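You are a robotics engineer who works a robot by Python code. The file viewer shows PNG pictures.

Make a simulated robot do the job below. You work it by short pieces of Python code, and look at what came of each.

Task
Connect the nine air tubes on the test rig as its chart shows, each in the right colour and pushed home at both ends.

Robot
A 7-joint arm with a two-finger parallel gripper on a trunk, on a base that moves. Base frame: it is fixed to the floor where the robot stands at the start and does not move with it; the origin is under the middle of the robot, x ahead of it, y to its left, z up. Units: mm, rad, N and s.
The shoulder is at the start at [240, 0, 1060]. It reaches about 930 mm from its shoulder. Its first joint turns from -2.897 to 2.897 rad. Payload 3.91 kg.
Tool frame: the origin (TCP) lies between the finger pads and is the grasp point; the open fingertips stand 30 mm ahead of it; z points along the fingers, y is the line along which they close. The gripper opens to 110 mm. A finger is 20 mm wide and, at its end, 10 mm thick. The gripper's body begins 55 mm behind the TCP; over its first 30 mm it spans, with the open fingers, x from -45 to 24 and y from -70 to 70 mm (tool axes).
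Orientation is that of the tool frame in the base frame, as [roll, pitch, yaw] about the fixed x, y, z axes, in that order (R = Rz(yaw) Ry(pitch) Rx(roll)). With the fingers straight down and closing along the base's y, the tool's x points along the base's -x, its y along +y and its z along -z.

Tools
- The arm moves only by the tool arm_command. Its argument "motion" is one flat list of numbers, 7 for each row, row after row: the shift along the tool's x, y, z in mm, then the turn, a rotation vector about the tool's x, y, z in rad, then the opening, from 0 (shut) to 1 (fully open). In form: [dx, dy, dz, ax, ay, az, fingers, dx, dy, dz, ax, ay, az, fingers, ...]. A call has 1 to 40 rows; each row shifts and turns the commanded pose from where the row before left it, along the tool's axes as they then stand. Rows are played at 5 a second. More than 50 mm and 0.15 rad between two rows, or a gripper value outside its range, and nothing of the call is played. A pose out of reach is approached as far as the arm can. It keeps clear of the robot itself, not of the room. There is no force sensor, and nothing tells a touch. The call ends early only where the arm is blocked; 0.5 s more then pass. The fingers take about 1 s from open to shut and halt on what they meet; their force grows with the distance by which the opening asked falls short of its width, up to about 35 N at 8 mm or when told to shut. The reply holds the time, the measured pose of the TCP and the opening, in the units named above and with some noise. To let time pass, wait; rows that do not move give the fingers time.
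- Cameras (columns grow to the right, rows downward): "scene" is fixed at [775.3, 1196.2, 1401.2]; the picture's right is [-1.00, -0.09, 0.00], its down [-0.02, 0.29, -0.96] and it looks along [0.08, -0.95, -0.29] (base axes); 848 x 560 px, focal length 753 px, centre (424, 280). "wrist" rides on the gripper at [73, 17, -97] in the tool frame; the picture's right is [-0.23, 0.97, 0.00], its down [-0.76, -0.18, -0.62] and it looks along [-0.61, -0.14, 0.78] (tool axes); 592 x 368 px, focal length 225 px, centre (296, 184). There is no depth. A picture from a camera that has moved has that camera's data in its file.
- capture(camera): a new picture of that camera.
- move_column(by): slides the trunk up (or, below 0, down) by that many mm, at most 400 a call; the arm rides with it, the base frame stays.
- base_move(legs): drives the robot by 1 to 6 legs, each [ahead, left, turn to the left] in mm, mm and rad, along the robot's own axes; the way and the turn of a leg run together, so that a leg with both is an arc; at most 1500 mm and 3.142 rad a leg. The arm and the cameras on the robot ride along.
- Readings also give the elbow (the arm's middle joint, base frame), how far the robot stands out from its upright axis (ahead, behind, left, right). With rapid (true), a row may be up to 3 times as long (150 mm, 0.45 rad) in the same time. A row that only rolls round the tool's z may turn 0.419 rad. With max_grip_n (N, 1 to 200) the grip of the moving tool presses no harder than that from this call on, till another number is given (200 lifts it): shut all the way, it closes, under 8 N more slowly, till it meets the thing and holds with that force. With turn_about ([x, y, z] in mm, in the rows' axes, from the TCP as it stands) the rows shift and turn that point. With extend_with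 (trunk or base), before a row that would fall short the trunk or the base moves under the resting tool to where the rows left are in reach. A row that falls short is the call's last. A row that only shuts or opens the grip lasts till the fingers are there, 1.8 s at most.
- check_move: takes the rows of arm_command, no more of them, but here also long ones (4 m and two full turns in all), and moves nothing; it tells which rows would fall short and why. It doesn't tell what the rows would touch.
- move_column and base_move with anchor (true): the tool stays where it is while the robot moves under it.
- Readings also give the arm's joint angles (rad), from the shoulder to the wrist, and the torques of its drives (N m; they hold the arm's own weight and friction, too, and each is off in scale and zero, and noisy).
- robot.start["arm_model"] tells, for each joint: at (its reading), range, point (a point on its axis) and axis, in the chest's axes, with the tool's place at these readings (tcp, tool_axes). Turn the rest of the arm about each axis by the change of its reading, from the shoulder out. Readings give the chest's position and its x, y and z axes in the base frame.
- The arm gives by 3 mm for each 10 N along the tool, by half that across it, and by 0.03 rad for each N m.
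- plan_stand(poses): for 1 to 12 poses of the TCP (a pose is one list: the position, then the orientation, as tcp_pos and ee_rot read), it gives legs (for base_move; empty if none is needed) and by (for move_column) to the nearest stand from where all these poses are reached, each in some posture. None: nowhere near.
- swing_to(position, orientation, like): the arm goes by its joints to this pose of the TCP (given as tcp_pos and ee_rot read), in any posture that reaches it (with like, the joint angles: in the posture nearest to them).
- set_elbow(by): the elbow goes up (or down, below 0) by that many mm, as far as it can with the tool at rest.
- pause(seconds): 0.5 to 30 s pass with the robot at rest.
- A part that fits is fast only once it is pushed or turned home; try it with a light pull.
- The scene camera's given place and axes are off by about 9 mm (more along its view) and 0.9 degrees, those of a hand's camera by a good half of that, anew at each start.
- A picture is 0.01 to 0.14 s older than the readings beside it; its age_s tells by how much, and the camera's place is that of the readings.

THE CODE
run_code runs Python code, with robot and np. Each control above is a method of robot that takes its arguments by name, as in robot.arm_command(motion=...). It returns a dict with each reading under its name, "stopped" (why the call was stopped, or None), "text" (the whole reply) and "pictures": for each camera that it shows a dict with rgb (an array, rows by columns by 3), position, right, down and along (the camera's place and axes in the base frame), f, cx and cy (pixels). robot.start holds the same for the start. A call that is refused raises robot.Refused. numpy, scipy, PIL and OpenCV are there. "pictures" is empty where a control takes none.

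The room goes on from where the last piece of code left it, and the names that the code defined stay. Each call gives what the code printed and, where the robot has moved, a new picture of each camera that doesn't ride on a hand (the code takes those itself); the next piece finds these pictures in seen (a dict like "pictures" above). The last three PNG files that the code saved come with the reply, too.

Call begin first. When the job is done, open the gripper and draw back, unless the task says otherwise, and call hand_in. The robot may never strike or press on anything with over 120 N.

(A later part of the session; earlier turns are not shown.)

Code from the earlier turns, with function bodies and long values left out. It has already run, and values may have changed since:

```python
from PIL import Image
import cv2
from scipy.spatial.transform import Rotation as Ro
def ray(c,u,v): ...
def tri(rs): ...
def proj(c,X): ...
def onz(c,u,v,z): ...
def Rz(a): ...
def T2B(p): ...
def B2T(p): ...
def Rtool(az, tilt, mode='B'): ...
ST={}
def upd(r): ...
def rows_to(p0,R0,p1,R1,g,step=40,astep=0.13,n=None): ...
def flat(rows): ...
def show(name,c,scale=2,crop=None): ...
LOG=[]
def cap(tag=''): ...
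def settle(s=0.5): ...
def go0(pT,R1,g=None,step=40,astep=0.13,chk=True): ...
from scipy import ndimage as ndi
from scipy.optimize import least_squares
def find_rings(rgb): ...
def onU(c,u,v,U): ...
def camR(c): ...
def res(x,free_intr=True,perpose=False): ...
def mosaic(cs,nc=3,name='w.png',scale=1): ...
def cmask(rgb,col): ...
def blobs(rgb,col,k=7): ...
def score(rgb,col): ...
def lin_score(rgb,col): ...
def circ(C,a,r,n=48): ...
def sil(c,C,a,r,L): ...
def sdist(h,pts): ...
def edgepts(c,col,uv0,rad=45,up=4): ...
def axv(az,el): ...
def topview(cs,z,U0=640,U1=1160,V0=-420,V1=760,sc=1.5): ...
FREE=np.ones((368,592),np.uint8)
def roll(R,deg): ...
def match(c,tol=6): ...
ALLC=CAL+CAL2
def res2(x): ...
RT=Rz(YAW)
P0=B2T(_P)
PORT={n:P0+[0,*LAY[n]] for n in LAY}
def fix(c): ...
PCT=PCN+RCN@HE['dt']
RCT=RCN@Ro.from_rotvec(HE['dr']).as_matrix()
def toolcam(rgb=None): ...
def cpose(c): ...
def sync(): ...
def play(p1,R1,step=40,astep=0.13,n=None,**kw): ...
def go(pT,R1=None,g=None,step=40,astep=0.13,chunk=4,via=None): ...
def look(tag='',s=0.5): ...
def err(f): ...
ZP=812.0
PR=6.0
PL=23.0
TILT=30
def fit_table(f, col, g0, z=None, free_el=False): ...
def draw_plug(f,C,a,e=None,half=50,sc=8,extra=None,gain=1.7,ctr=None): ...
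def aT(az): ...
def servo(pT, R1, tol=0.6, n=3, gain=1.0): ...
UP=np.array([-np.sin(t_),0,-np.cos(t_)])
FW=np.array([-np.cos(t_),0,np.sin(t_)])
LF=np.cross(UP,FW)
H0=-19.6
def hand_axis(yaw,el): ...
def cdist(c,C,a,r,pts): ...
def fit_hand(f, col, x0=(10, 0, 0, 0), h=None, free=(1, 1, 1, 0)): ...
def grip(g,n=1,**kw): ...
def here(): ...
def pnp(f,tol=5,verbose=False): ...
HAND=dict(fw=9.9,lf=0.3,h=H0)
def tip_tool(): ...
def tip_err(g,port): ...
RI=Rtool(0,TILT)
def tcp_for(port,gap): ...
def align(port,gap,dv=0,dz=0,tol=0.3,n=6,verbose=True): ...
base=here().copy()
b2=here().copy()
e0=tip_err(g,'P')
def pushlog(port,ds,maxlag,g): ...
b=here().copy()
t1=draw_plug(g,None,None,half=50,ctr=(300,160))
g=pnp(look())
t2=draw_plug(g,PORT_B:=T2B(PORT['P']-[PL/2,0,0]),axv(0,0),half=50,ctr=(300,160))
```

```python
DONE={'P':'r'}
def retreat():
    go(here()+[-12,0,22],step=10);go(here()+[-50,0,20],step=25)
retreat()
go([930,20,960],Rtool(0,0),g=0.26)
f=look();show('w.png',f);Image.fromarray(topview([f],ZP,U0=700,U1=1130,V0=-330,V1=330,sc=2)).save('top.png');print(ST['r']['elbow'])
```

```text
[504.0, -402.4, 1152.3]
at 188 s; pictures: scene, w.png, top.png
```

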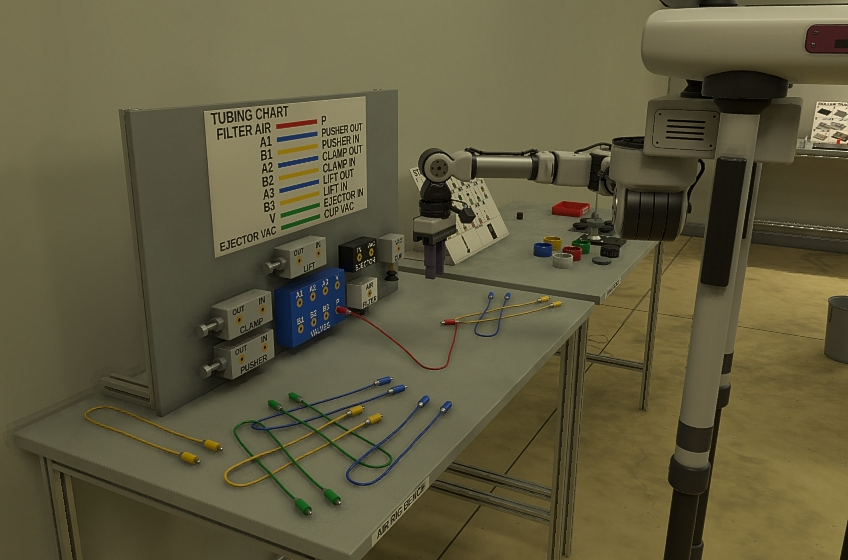

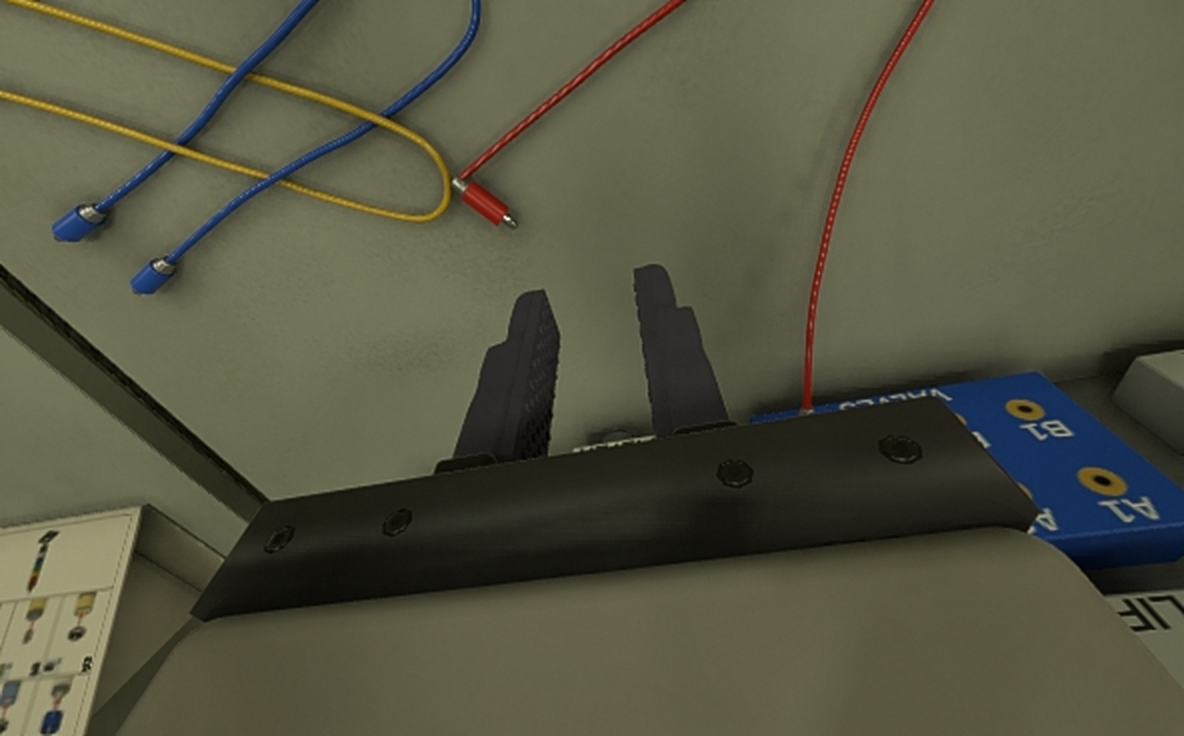

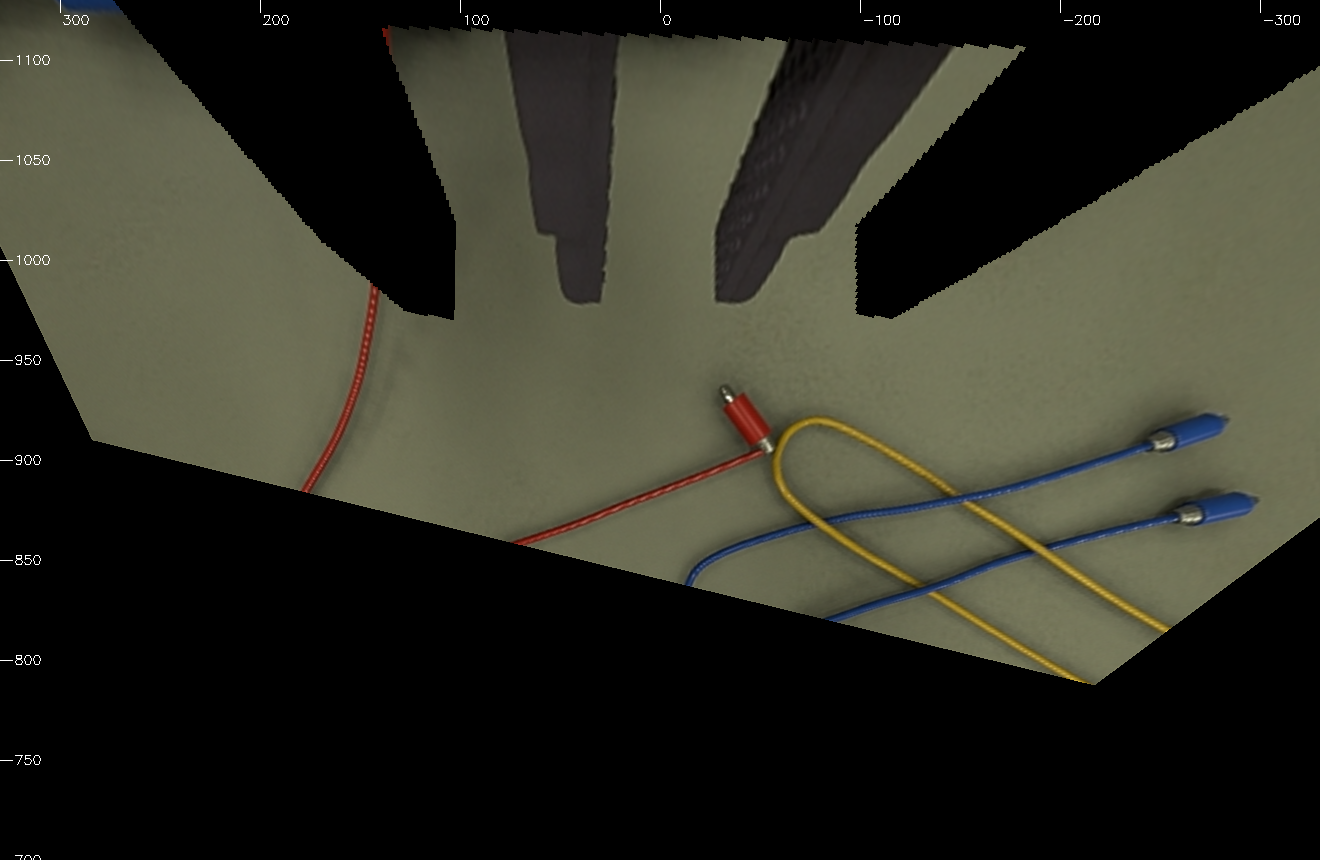

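```python
ZT=831.2;FWT=7.5;ZP=811.0
def approach(col,U,V_,az,op=0.24,first=True):
    C=np.array([U,V_]);
    def tgt(C,az,z): t=np.r_[C,0]-(FWT+2.5)*aT(az);t[2]=z;return t
    go(tgt(C,az,880),Rtool(az,TILT),g=op,step=30);errs=[]
    f=look();x,e,q=fit_table(f,col,[*C,az]);print(' hover',x.round(1),round(q,2),ST['r']['joint angles'],ST['r']['elbow'])
    tiles=[draw_plug(f,T2B([x[0],x[1],ZP]),axv(x[2],0),e,half=50,sc=6)]
    if np.linalg.norm(x[:2]-C)>25 or q<0.4 or abs(x[2]-az)>30:
        Image.fromarray(tiles[0]).save('z.png');show('w.png',f);raise RuntimeError('plug not as expected')
    errs.append(err(f)[0]);C=x[:2];az=x[2]
    go(tgt(C,az,856)-errs[0]*[1,1,0],Rtool(az,TILT),step=15)
    f=look();errs.append(err(f)[0]);x,e,q=fit_table(f,col,[*C,az]);print(' low',x.round(1),round(q,2),errs[-1])
    tiles.append(draw_plug(f,T2B([x[0],x[1],ZP]),axv(x[2],0),e,half=50,sc=6))
    Image.fromarray(np.hstack(tiles)).save('z.png');show('w.png',f)
    PK.update(col=col,C=(x[:2]+C)/2,az=(x[2]+az)/2,errs=errs,tiles=tiles,tgt=tgt)
def descend():
    col,C,az,errs,tiles,tgt=[PK[k] for k in ('col','C','az','errs','tiles','tgt')]
    em=np.mean(errs,0)
    go(tgt(C,az,837)-em,Rtool(az,TILT),step=8)
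    for it in range(3):
        f=look();errs.append(err(f)[0]);ez=np.mean(errs[1:],0)[2];z=here()[2]+ez
        xh,e,q,Ch,ah=fit_hand(f,col,x0=(FWT,0,0,0),h=H0-(z-ZT));print(' near',xh.round(2),round(q,2),errs[-1])
        if abs(xh[0]-FWT)<1.5 and abs(xh[1]-0.4)<0.7 and abs(xh[2])<3: break
        if abs(xh[0]-FWT)>9 or abs(xh[1])>6:
            Image.fromarray(draw_plug(toolcam(f['rgb']),Ch,ah,e)).save('z.png');show('w.png',f);raise RuntimeError('odd fit')
        d=aT(az)*(xh[0]-FWT)+aT(az+90)*(xh[1]-0.4)
        if abs(xh[2])>=3: az+=xh[2]*0.8
        go(here()+d,Rtool(az,TILT))
    p=here();p[2]=ZT-1.3-ez;go(p,step=4)
    f=look();xh,e,q,Ch,ah=fit_hand(f,col,x0=(FWT,0,0,0));print(' down',xh.round(2),round(q,2),err(f))
    PK['xh']=xh;PK['f']=f;PK['az']=az
    tiles.append(draw_plug(toolcam(f['rgb']),Ch,ah,e,half=50,sc=6,ctr=(297,153)))
    Image.fromarray(np.hstack(tiles)).save('z.png');show('w.png',f)
PK={}
approach('r',920,-43,30);descend()
```

```text
hover [918.5 -43.7  36.2   0. ] 0.79 [1.7, 1.281, -1.634, 2.018, 1.379, -1.124, -0.206] [358.2, -359.0, 1041.8]
 low [919.  -44.1  36.8   0. ] 0.77 [-0.95 -1.7   1.12]
 near [9.   0.61 0.18 0.  ] 0.6 [-0.13 -3.01  1.23]
 down [7.98 0.73 0.28 0.  ] 0.6 (array([-1.66, -1.93,  2.05]), array([ 0.0009, -0.0021,  0.0008]))
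at 195 s; pictures: scene, z.png, w.png
```

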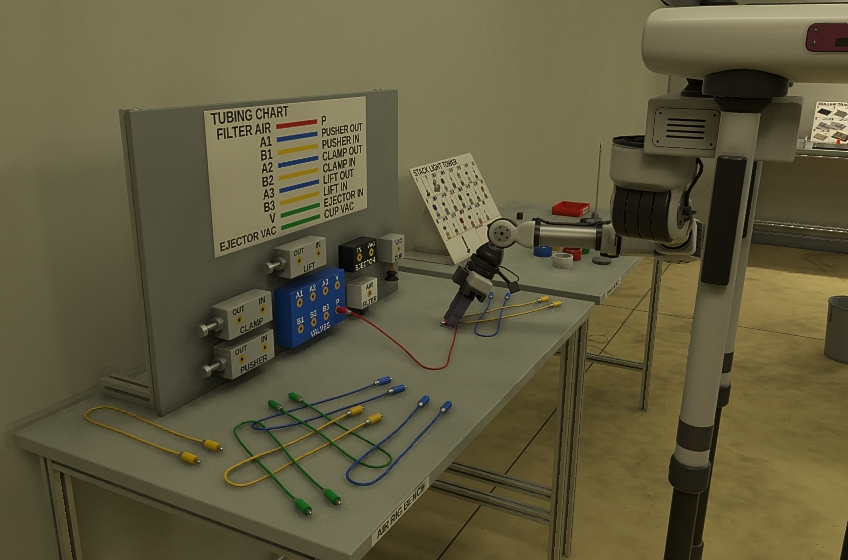

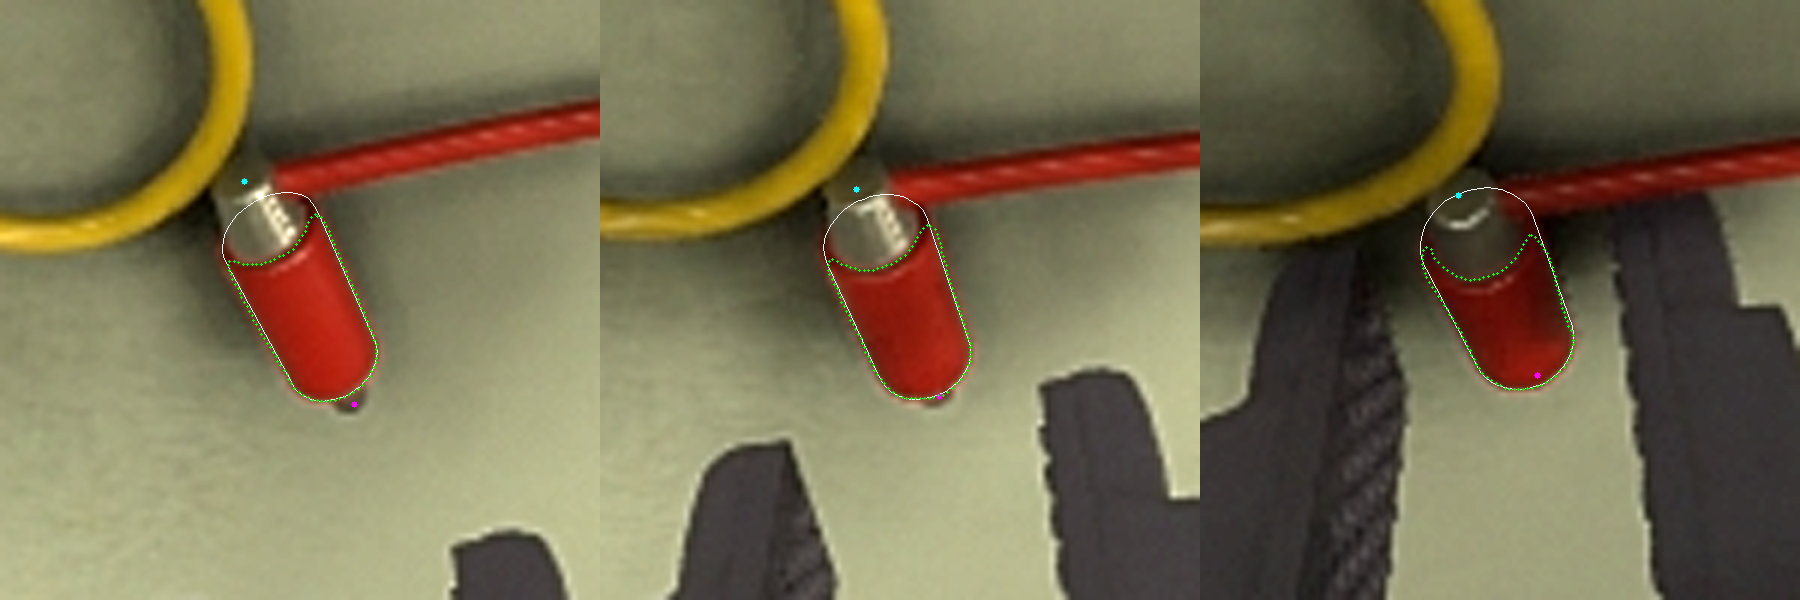

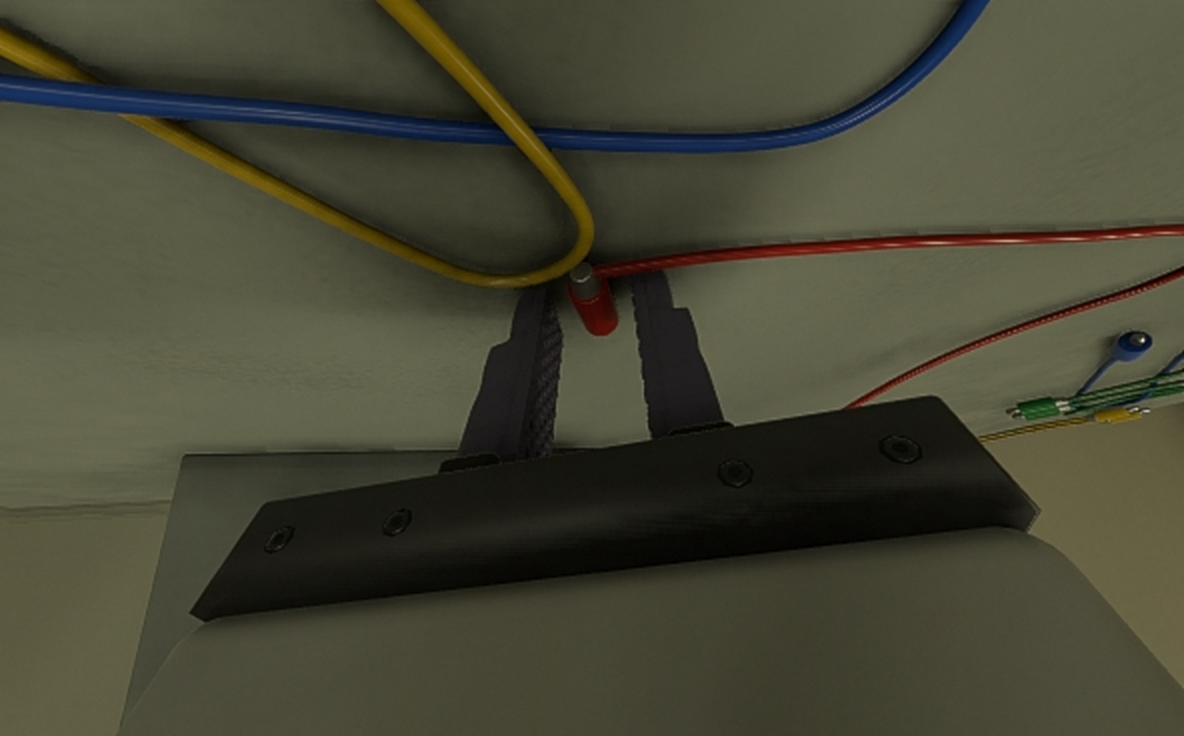

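```python
def arc_fw(f,col,lf=0.4):
    # forward place of the sleeve from its front edge, seen between the fingers
    sc_=lin_score(f['rgb'],col);tc=toolcam();pts=[]
    for u in range(296,303):
        p=sc_[150:185,u];bg=np.median(p[-8:]);
        k=np.nonzero(p>bg+0.5*(np.max(p)-bg))[0]
        if len(k)==0:continue
        k=k[-1];top=np.max(p[max(0,k-3):k+1]);th=(top+bg)/2
        k=np.nonzero(p>th)[0][-1]
        if k+1<len(p):pts.append((u+0.5,150+k+0.5+(p[k]-th)/(p[k]-p[k+1])))
    pts=np.array(pts)
    s=least_squares(lambda v:sdist(sil(tc,v[0]*FW+lf*LF+H0*UP,FW,PR,PL),pts)-0.1,[8.],loss='soft_l1',f_scale=0.3)
    return s.x[0]
def close_lift(dz=40):
    col=PK['col'];a0=arc_fw(PK['f'],col,PK['xh'][1])
    grip(0.14);grip(0.0,max_grip_n=10);grip(0.0,max_grip_n=200);f=look(s=0.6);a1=arc_fw(f,col)
    t=[draw_plug(toolcam(f['rgb']),a1*FW+0.4*LF+H0*UP,FW,half=35,ctr=(297,153))]
    go(here()+[0,0,8],step=8);go(here()+[0,0,dz-8],step=16);f=look();a2=arc_fw(f,col)
    t.append(draw_plug(toolcam(f['rgb']),a2*FW+0.4*LF+H0*UP,FW,half=35,ctr=(297,153)))
    print(' arc',round(a0,2),round(a1,2),round(a2,2),'opening',ST['r']['opening'])
    if not 10.5<ST['r']['opening']<12.5: raise RuntimeError('bad grip')
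    HAND.update(fw=a2,lf=0.15,h=H0);PK['lift']=f;PK['t']=t
    Image.fromarray(np.hstack(t)).save('z.png')
old=[c for c in LOG if 11<c['rd']['opening']<12][:3];print([round(arc_fw(c,'r'),2) for c in old])
close_lift()
```

```text
[np.float64(10.14), np.float64(10.07), np.float64(10.13)]
 arc 7.79 7.95 7.84 opening 11.7
at 199 s; pictures: scene, z.png
```

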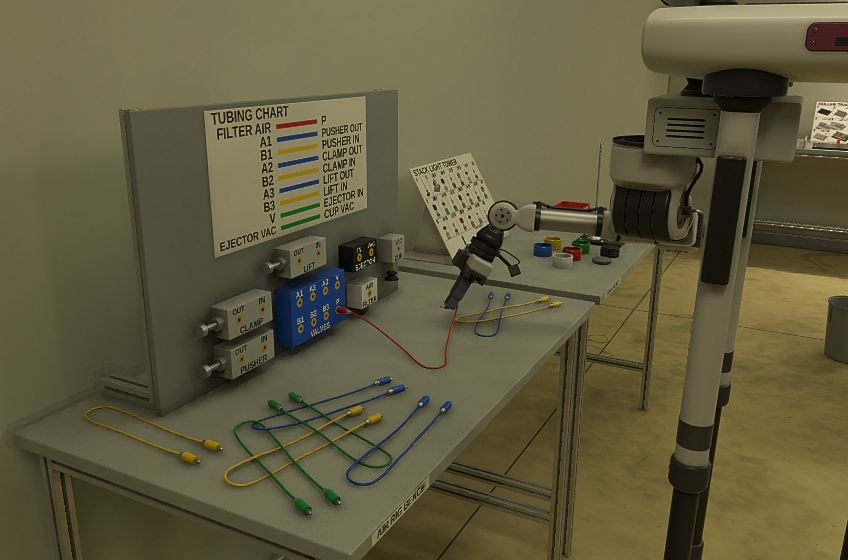

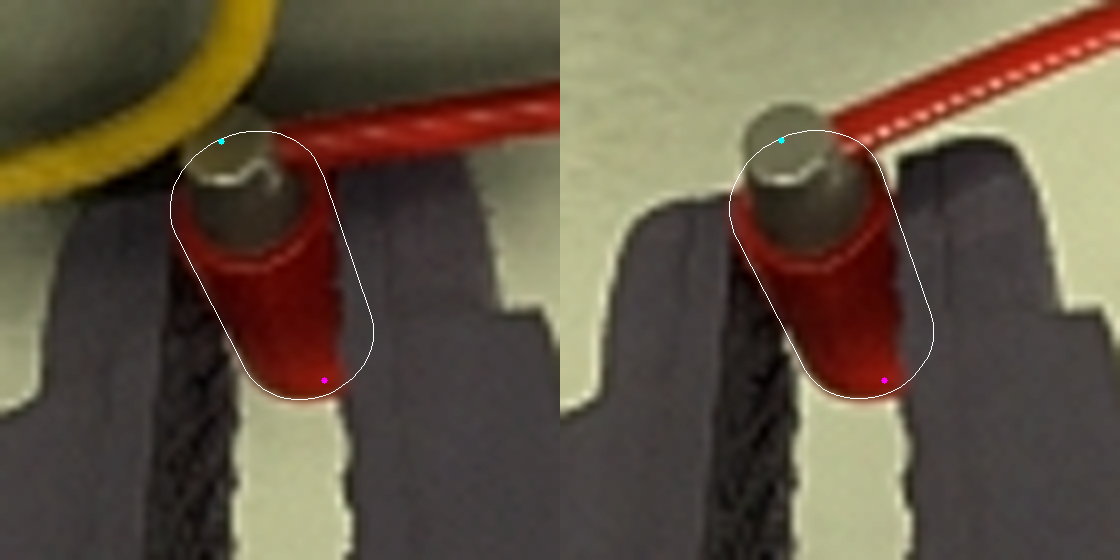

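```python
def bring(port,via=None):
    for v in (via or []): go(v[0],Rtool(v[1],TILT),step=25)
    go(tcp_for(port,45)+[0,0,5],RI,step=25)
    if ST['r']['elbow'][2]<1050: upd(robot.set_elbow(by=60))
    go(tcp_for(port,12),RI,step=12)
    g=pnp(look());print(' bring',g['n'],round(g['rms'],3),list(g['m']),tip_err(g,port).round(2),ST['r']['elbow'],ST['r']['joint angles'])
    show('w.png',g);return g
def insert(port,dz=0.7,dv=0.0):
    g=align(port,3,dv=dv,dz=dz,tol=0.45,verbose=False,n=7)
    b=here().copy();e0=tip_err(g,port);print(' start',e0.round(2),g['n']);last=e0[0];d=0;ok=False;log=[]
    while d<26:
        d+=2;go(b+[d,0,0]);g=pnp(look());e=tip_err(g,port);lag=d-(e[0]-e0[0])
        log.append(f"{e[0]:.1f}/{lag:.1f}")
        if g['n']<2: print(log);raise RuntimeError('too few ports')
        if lag>2.8 and e[0]<1.2 and e[0]-last<0.5: break
        if lag>5.8 and e[0]-last<0.4 and e[0]>7.3: ok=True;break
        if lag>9: break
        last=e[0]
    print(' depth/lag',' '.join(log),e.round(2))
    PK['tin']=draw_plug(g,None,None,half=45,sc=6,ctr=(300,160));PK['b']=b;PK['e0']=e0;PK['d']=d;PK['lag']=lag
    if not ok:
        go(b+[d-lag,0,0]);Image.fromarray(PK['tin']).save('z.png');show('w.png',g);raise RuntimeError('not home')
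    n0=b+[d-lag,0,0];dep=e[0]
    go(n0);go(n0-[4.5,0,0]);g=pnp(look());e=tip_err(g,port);print(' pull',e.round(2),Ro.from_matrix(RI.T@g['tR']).as_rotvec().round(4))
    if e[0]<dep-0.8:
        show('w.png',g);raise RuntimeError('came out on pull')
    go(n0+[5,0,0]);g=pnp(look());print(' reseat',tip_err(g,port).round(2));go(n0)
def release(port):
    grip(0.2,2);g=pnp(look())
    t2=draw_plug(g,T2B(PORT[port]-[PL/2,0,0]),axv(0,0),half=45,sc=6,ctr=(300,160))
    Image.fromarray(np.hstack([cv2.resize(PK['t'][1],(540,540)),PK['tin'],t2])).save('z.png');DONE[port]=PK['col']
    retreat();show('w.png',look())
g=bring('FILTER',via=[([970,-20,890],10)])
insert('FILTER');release('FILTER')
```

```text
bring 2 0.01 ['B3', 'V'] [-13.47  -2.41   0.54] [512.1, -398.1, 1092.4] [1.229, 1.419, -1.686, 1.717, 1.11, -1.04, 0.614]
 start [-3.08  0.18  0.54] 2
['-0.7/-0.3', '0.6/0.3', '1.9/1.0', '3.0/1.9', '4.3/2.6', '4.9/4.0']
Traceback (most recent call last):
  File "code36", line 34, in <module>
    insert('FILTER');release('FILTER')
    ~~~~~~^^^^^^^^^^
  File "code36", line 14, in insert
    if g['n']<2: print(log);raise RuntimeError('too few ports')
                            ^^^^^^^^^^^^^^^^^^^^^^^^^^^^^^^^^^^
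RuntimeError: too few ports
at 211 s; pictures: scene, w.png
```

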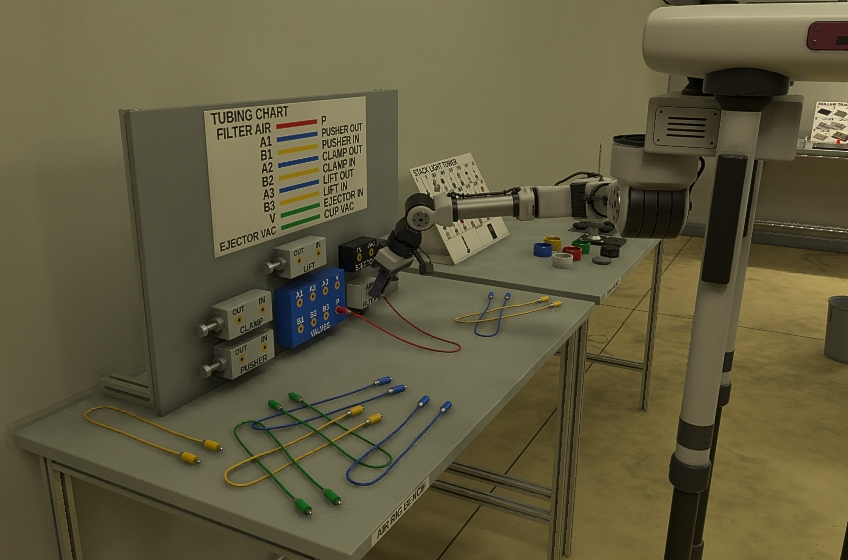

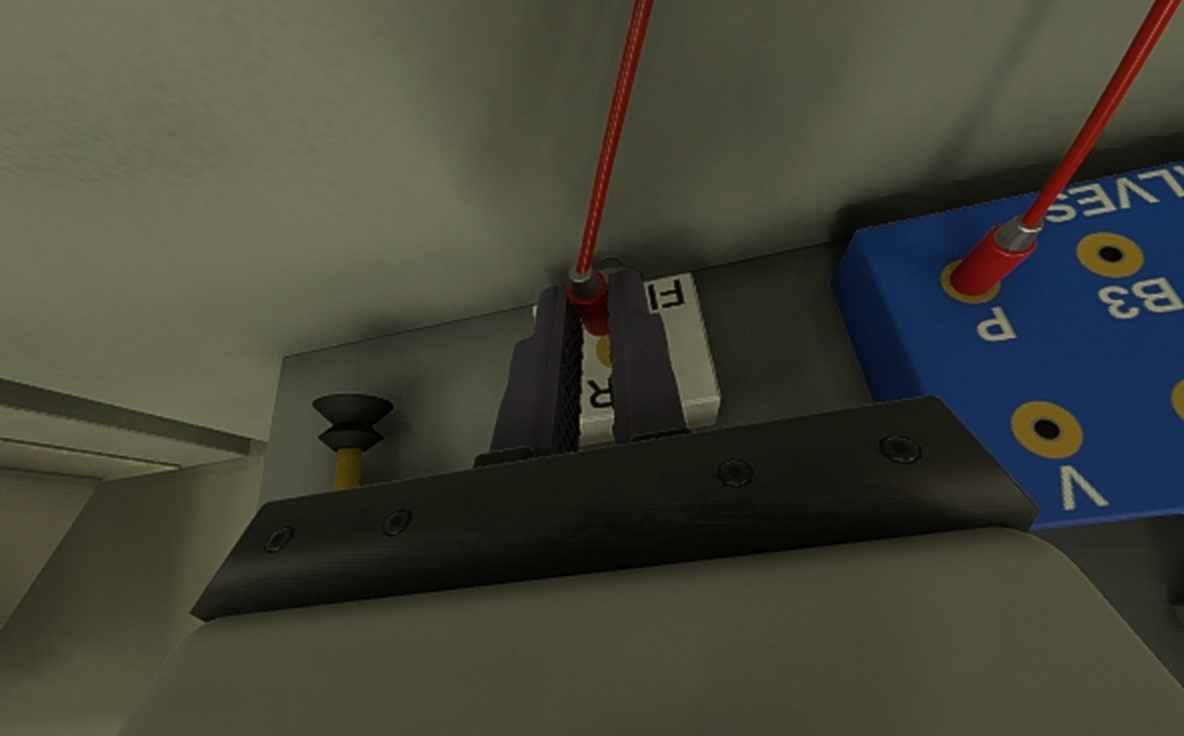

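```python
SRC=[pnp(fix(c),tol=6) for c in ALLC];SRC=[g for g in SRC if g['n']>=5]
OS=3.0;OV0,OZ0=480,1045;OW,OH=int(690*OS),int(240*OS);UF=P0[0]
zz,vv=np.mgrid[:OH,:OW];XO=np.stack([np.full(vv.shape,UF),OV0-(vv+.5)/OS,OZ0-(zz+.5)/OS],-1)@RT.T
FE=cv2.erode(FREE,np.ones((7,7),np.uint8))
acc=np.zeros((OH,OW,3));ws=np.zeros((OH,OW))
for g in SRC:
    uv=proj(g,XO).astype(np.float32)-0.5;dep=(XO-g['position'])@g['along']
    ok=(dep>20)&(cv2.remap(FE,uv[...,0],uv[...,1],cv2.INTER_NEAREST,borderValue=0)>0)&(uv[...,0]>2)&(uv[...,0]<589)&(uv[...,1]>2)
    J=np.stack([np.gradient(uv,axis=0),np.gradient(uv,axis=1)],-1)*OS
    a=(J**2).sum((-1,-2));det=np.abs(J[...,0,0]*J[...,1,1]-J[...,0,1]*J[...,1,0]);smin=np.sqrt(np.maximum(a/2-np.sqrt(np.maximum(a*a/4-det**2,0)),0))
    w=ok*np.minimum(smin,3)**6*ndi.gaussian_filter(ok*1.,6)**4
    acc+=cv2.remap(g['rgb'],uv[...,0],uv[...,1],cv2.INTER_CUBIC)*w[...,None];ws+=w
ORT=(acc/np.maximum(ws,1e-12)[...,None]).astype(np.float32)
im=np.clip(ORT*1.5,0,255).astype(np.uint8)
for v in range(-200,480,50): cv2.putText(im,'|%d'%v,(int((OV0-v)*OS)-3,14),0,0.45,(255,255,255),1)
for z in range(820,1040,20): cv2.putText(im,'-%d'%z,(0,int((OZ0-z)*OS)+4),0,0.45,(255,255,255),1)
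Image.fromarray(im).save('ort.png')
```

```text
code37:10: RuntimeWarning: overflow encountered in multiply
  a=(J**2).sum((-1,-2));det=np.abs(J[...,0,0]*J[...,1,1]-J[...,0,1]*J[...,1,0]);smin=np.sqrt(np.maximum(a/2-np.sqrt(np.maximum(a*a/4-det**2,0)),0))
at 211 s; pictures: none, as the robot has not moved
```

View /workdir/runs/start0/ort.png

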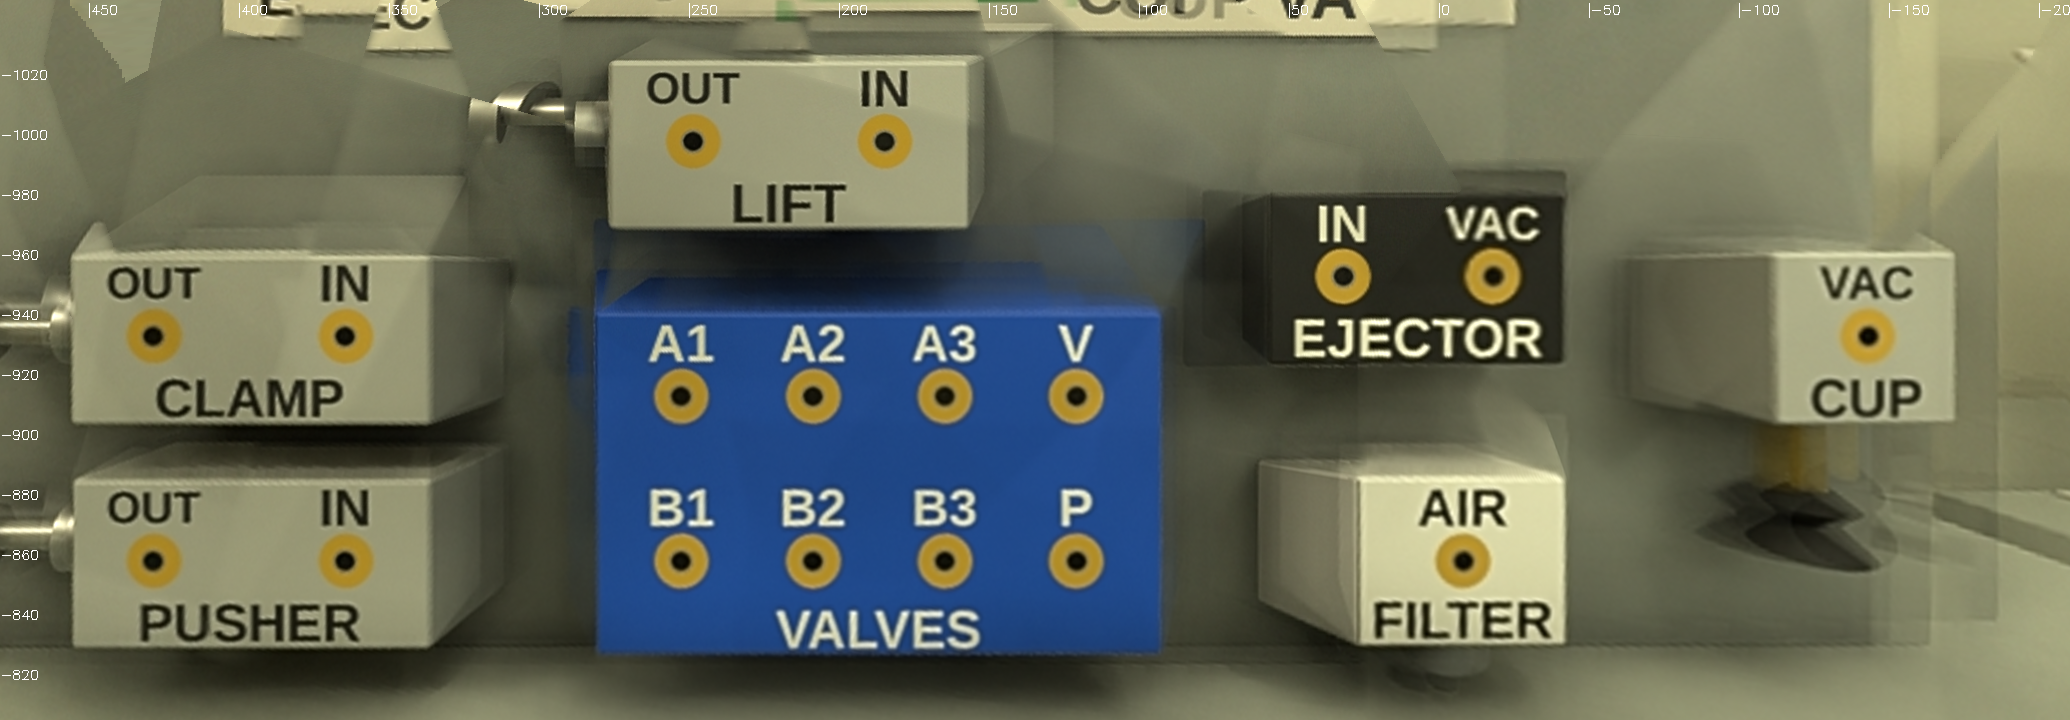

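```python
texts=[(645,741,88,3),(858,911,88,1),(731,847,203,3),(106,201,283,3),(319,371,283,1),(154,345,398,5),(106,201,508,3),(319,371,508,1),(138,361,623,6),
(647,715,344,2),(779,847,344,2),(911,978,344,2),(1057,1095,344,1),(647,715,508,2),(779,847,508,2),(911,978,508,2),(1058,1095,508,1),(775,982,629,6),
(1316,1369,223,1),(1445,1541,223,3),(1292,1544,338,7),(1417,1508,508,3),(1372,1553,620,5),(1818,1915,283,3),(1810,1924,398,3)]
OG=ORT[...,1]*0.6+ORT[...,0]*0.4
PAT=[]
for x0,x1,yc,n in texts:
    w=(x1-x0)/n
    for i in range(n):
        a,b_=int(x0+i*w-5),int(x0+(i+1)*w+5);PAT.append((a,yc-22,b_,yc+22))
def o2X(px,py): return T2B([UF,OV0-px/OS,OZ0-py/OS])
def marks(f,S=12):
    gray=(f['rgb'][...,1]*0.6+f['rgb'][...,0]*0.4).astype(np.float32);X=[];UV=[]
    for (a,t,b_,u) in PAT:
        c=o2X((a+b_)/2,(t+u)/2)
        if (c-f['position'])@f['along']<30: continue
        q=proj(f,c)
        if not(6<q[0]<586 and 6<q[1]<330):continue
        py,px=np.mgrid[t-S:u+S,a-S:b_+S]
        W_=np.stack([np.full(px.shape,UF),OV0-(px+.5)/OS,OZ0-(py+.5)/OS],-1)@RT.T
        uv=proj(f,W_).astype(np.float32)-0.5
        im=cv2.remap(gray,uv[...,0],uv[...,1],cv2.INTER_CUBIC)
        m=cv2.matchTemplate(im,OG[t:u,a:b_].astype(np.float32),cv2.TM_CCOEFF_NORMED);iy,ix=np.unravel_index(m.argmax(),m.shape)
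        if m[iy,ix]<0.94 or min(ix,iy)<1 or max(ix,iy)>2*S-1:continue
        dx=0.5*(m[iy,ix-1]-m[iy,ix+1])/(m[iy,ix-1]-2*m[iy,ix]+m[iy,ix+1]);dy=0.5*(m[iy-1,ix]-m[iy+1,ix])/(m[iy-1,ix]-2*m[iy,ix]+m[iy+1,ix])
        X.append(c);UV.append(proj(f,o2X((a+b_)/2+ix+dx-S,(t+u)/2+iy+dy-S)))
    return X,UV
def pnp(f,tol=5,usemarks=True,userings=True):
    f=dict(f,f=224.5);rg=find_rings(f['rgb']);m={}
    for n in PORT:
        X=T2B(PORT[n])
        if not userings or n in DONE or len(rg)==0 or (X-f['position'])@f['along']<20:continue
        d=np.linalg.norm(rg[:,:2]-proj(f,X),axis=1)
        if d.min()<tol:m[n]=rg[d.argmin(),:2]
    Rc0=np.column_stack([f['right'],f['down'],f['along']]);pc0=f['position'];g=dict(f);g.update(n=0,rms=9,m=m,e=np.zeros(6))
    for it in range(2):
        X,UV=marks(g) if usemarks else ([],[])
        if len(m)+len(X)==0:return g
        Pp=np.array([T2B(PORT[n]) for n in m]+X);uv=np.array(list(m.values())+UV);sg=np.r_[[0.08]*len(m),[0.13]*len(X)][:,None]
        def rr(e):
            q=(Pp-pc0-e[:3])@(Rc0@Ro.from_rotvec(e[3:]).as_matrix())
            return np.r_[e[:3]/1.0,e[3:]/0.0013,((q[:,:2]/q[:,2:]*224.5+[296,184]-uv)/sg).ravel()]
        xs=[1,1,1,.002,.002,.002]
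        s=least_squares(rr,np.zeros(6),x_scale=xs,loss='soft_l1',f_scale=2);s=least_squares(rr,s.x,loss='cauchy',f_scale=3,x_scale=xs);e=s.x
        Rc=Rc0@Ro.from_rotvec(e[3:]).as_matrix();pc=pc0+e[:3]
        g=dict(f,position=pc,right=Rc[:,0],down=Rc[:,1],along=Rc[:,2]);g['tR']=Rc@RCT.T;g['tp']=pc-g['tR']@PCT
        g['n']=len(uv);g['rms']=np.sqrt(np.mean((s.fun[6:].reshape(-1,2)*sg)**2));g['m']=m;g['e']=e
    return g
def relog(c):
    f=fix(c);f['tp'],f['tR']=cpose(c);return f
for c in LOG[-8:]:
    g=pnp(relog(c));print(g['n'],len(g['m']),round(g['rms'],3),tip_err(g,'FILTER').round(2))
for c in ALLC[:4]:
    g1=pnp(relog(c),usemarks=False);g2=pnp(relog(c),userings=False);print(g1['n'],g2['n'],round(g2['rms'],3),(g1['tp']-g2['tp']).round(2))
```

```text
9 2 0.204 [-13.37  -2.08   0.58]
8 2 0.223 [-2.98  0.53  0.58]
8 2 0.24 [-0.73  0.69  0.47]
6 2 0.344 [0.76 0.26 0.35]
6 2 0.341 [1.95 0.18 1.46]
6 2 0.362 [3.01 0.2  1.46]
6 2 0.353 [4.48 0.19 1.36]
4 0 0.036 [4.63 0.22 1.68]
12 52 0.04 [0.04 0.05 0.04]
11 44 0.031 [ 0.07  0.03 -0.03]
12 45 0.039 [ 0.19  0.24 -0.1 ]
9 21 0.039 [0.36 0.3  0.01]
at 211 s; pictures: none, as the robot has not moved
```

```python
for c in (LOG[-8],LOG[-3]):
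    g=pnp(relog(c));X,UV=marks(g)
    for n,uv in g['m'].items():print(n,uv.round(1),(proj(g,T2B(PORT[n]))-uv).round(2))
    for x_,uv in zip(X,UV):print(B2T(x_).round(),uv.round(1),(proj(g,x_)-uv).round(2))
    g2=pnp(relog(c),userings=False);print('marks only',g2['rms'],tip_err(g2,'FILTER'))
show('w.png',LOG[-1])
```

```text
B3 [555.4 127.2] [-0.58 -0.03]
V [523.5 214.7] [-0.59 -0.04]
[1106.  121.  930.] [537.9 243. ] [0.16 0.06]
[1106.  171.  876.] [579.9 147.5] [0.1  0.05]
[1106.  160.  876.] [560.4 150.9] [0.01 0.04]
[1106.  121.  876.] [496.  162.3] [ 0.08 -0.02]
[1106.  182.  835.] [563.7  96.4] [0.06 0.  ]
[1106.  170.  835.] [545.4 100.2] [ 0.07 -0.  ]
[1106.   17.  838.] [334.9 147. ] [0.   0.05]
marks only 0.02939609631832433 [-13.46055281  -2.07096966   0.65223785]
B3 [572.3 111.8] [-0.17 -0.02]
V [538.8 207.2] [-0.13 -0.01]
[1106.  121.  930.] [555.7 238.4] [0.98 0.23]
[1106.  121.  876.] [506.8 150.3] [ 0.57 -0.07]
[1106.  170.  835.] [560.4  83.1] [ 0.42 -0.03]
[1106.   17.  838.] [330.6 135.9] [ 0.09 -0.05]
marks only 0.04274703437299888 [2.68349816 0.2601693  1.69301985]
at 211 s; pictures: w.png
```

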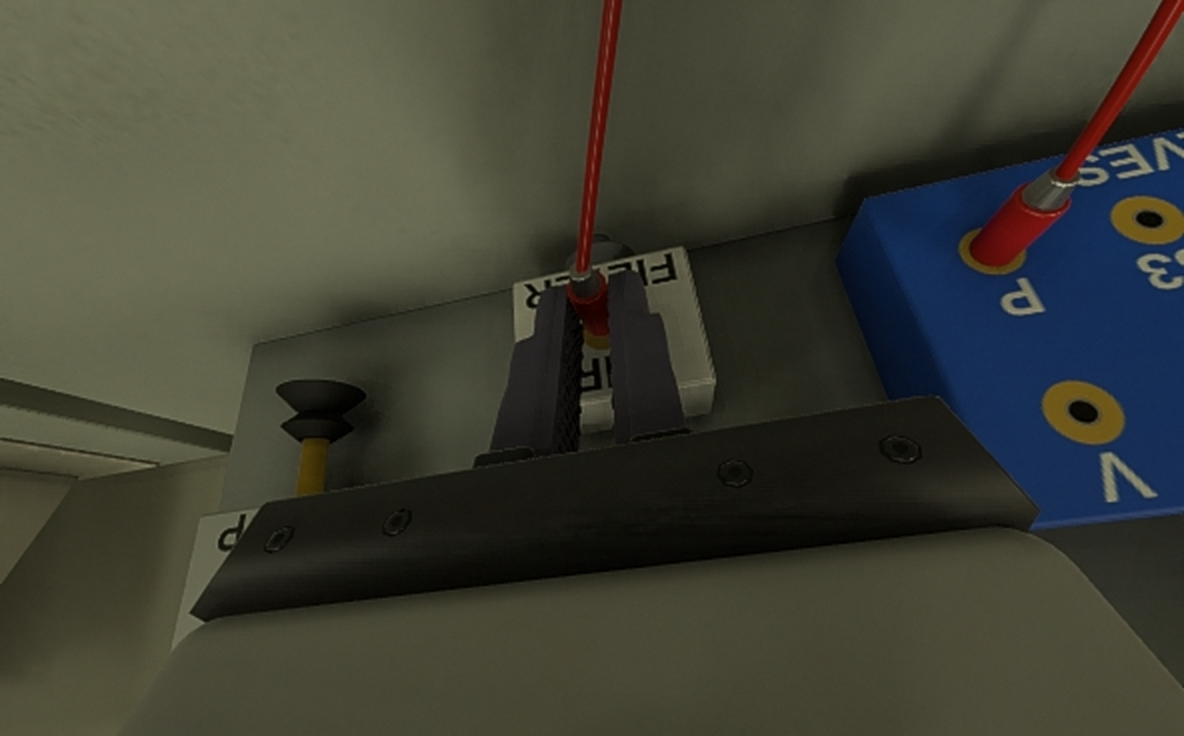

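```python
UF=P0[0]+0.6
XO=np.stack([np.full(vv.shape,UF),OV0-(vv+.5)/OS,OZ0-(zz+.5)/OS],-1)@RT.T
acc=np.zeros((OH,OW,3));ws=np.zeros((OH,OW))
for g in SRC:
    uv=np.clip(proj(g,XO),-3000,3000).astype(np.float32)-0.5;dep=(XO-g['position'])@g['along']
    ok=(dep>20)&(cv2.remap(FE,uv[...,0],uv[...,1],cv2.INTER_NEAREST,borderValue=0)>0)&(uv[...,0]>2)&(uv[...,0]<589)&(uv[...,1]>2)
    J=np.stack([np.gradient(uv,axis=0),np.gradient(uv,axis=1)],-1).astype(float)*OS
    a=(J**2).sum((-1,-2));det=np.abs(J[...,0,0]*J[...,1,1]-J[...,0,1]*J[...,1,0]);smin=np.sqrt(np.maximum(a/2-np.sqrt(np.maximum(a*a/4-det**2,0)),0))
    w=ok*np.minimum(smin,3)**6*ndi.gaussian_filter(ok*1.,6)**4
    acc+=cv2.remap(g['rgb'],uv[...,0],uv[...,1],cv2.INTER_CUBIC)*w[...,None];ws+=w
ORT=(acc/np.maximum(ws,1e-12)[...,None]).astype(np.float32);OG=ORT[...,1]*0.6+ORT[...,0]*0.4
for c in LOG[-8:]:
    g=pnp(relog(c));print(g['n'],len(g['m']),round(g['rms'],3),tip_err(g,'FILTER').round(2))
def push(port,b,e0,d=0):
    last=-9;ok=False;log=[]
    while d<26:
        d+=2;go(b+[d,0,0]);g=pnp(look());e=tip_err(g,port);lag=d-(e[0]-e0[0])
        log.append(f"{e[0]:.1f}/{lag:.1f}")
        if g['n']<2: print(log);show('w.png',g);raise RuntimeError('too few marks')
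        if lag>2.8 and e[0]<1.2 and e[0]-last<0.5: break
        if lag>5.8 and e[0]-last<0.4 and e[0]>7.3: ok=True;break
        if lag>9: break
        last=e[0]
    print(' depth/lag',' '.join(log),e.round(2))
    PK['tin']=draw_plug(g,None,None,half=45,sc=6,ctr=(300,160));PK['d']=d;PK['lag']=lag
    if not ok:
        go(b+[d-lag,0,0]);Image.fromarray(PK['tin']).save('z.png');show('w.png',g);raise RuntimeError('not home')
    n0=b+[d-lag,0,0];dep=e[0]
    go(n0);go(n0-[4.5,0,0]);g=pnp(look());e=tip_err(g,port);print(' pull',e.round(2),Ro.from_matrix(RI.T@g['tR']).as_rotvec().round(4))
    if e[0]<dep-0.8:
        show('w.png',g);raise RuntimeError('came out on pull')
    go(n0+[5,0,0]);g=pnp(look());print(' reseat',tip_err(g,port).round(2));go(n0)
def insert(port,dz=1.2,dv=0.1):
    g=align(port,3,dv=dv,dz=dz,tol=0.45,verbose=False,n=7)
    g=pnp(look());b=here().copy();e0=tip_err(g,port);print(' start',e0.round(2),g['n']);PK['b']=b;PK['e0']=e0
    push(port,b,e0)
push('FILTER',here()-[12,0,0],np.array([-3.0,0,0]),12);release('FILTER')
```

```text
10 2 0.121 [-13.29  -2.41   0.5 ]
8 2 0.143 [-2.88  0.19  0.53]
8 2 0.142 [-0.62  0.34  0.42]
6 2 0.171 [ 0.69 -0.02  0.4 ]
6 2 0.173 [ 1.89 -0.1   1.5 ]
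6 2 0.172 [ 2.93 -0.08  1.52]
6 2 0.174 [ 4.41 -0.1   1.44]
4 0 0.035 [ 4.96 -0.13  1.49]
 depth/lag 7.3/3.7 9.4/3.6 9.6/5.4 9.6/7.4 [ 9.63 -0.01  1.48]
 pull [ 9.21 -0.02  1.71] [ 0.002  -0.0099 -0.0024]
 reseat [ 9.53 -0.03  1.55]
at 222 s; pictures: scene, z.png, w.png
```

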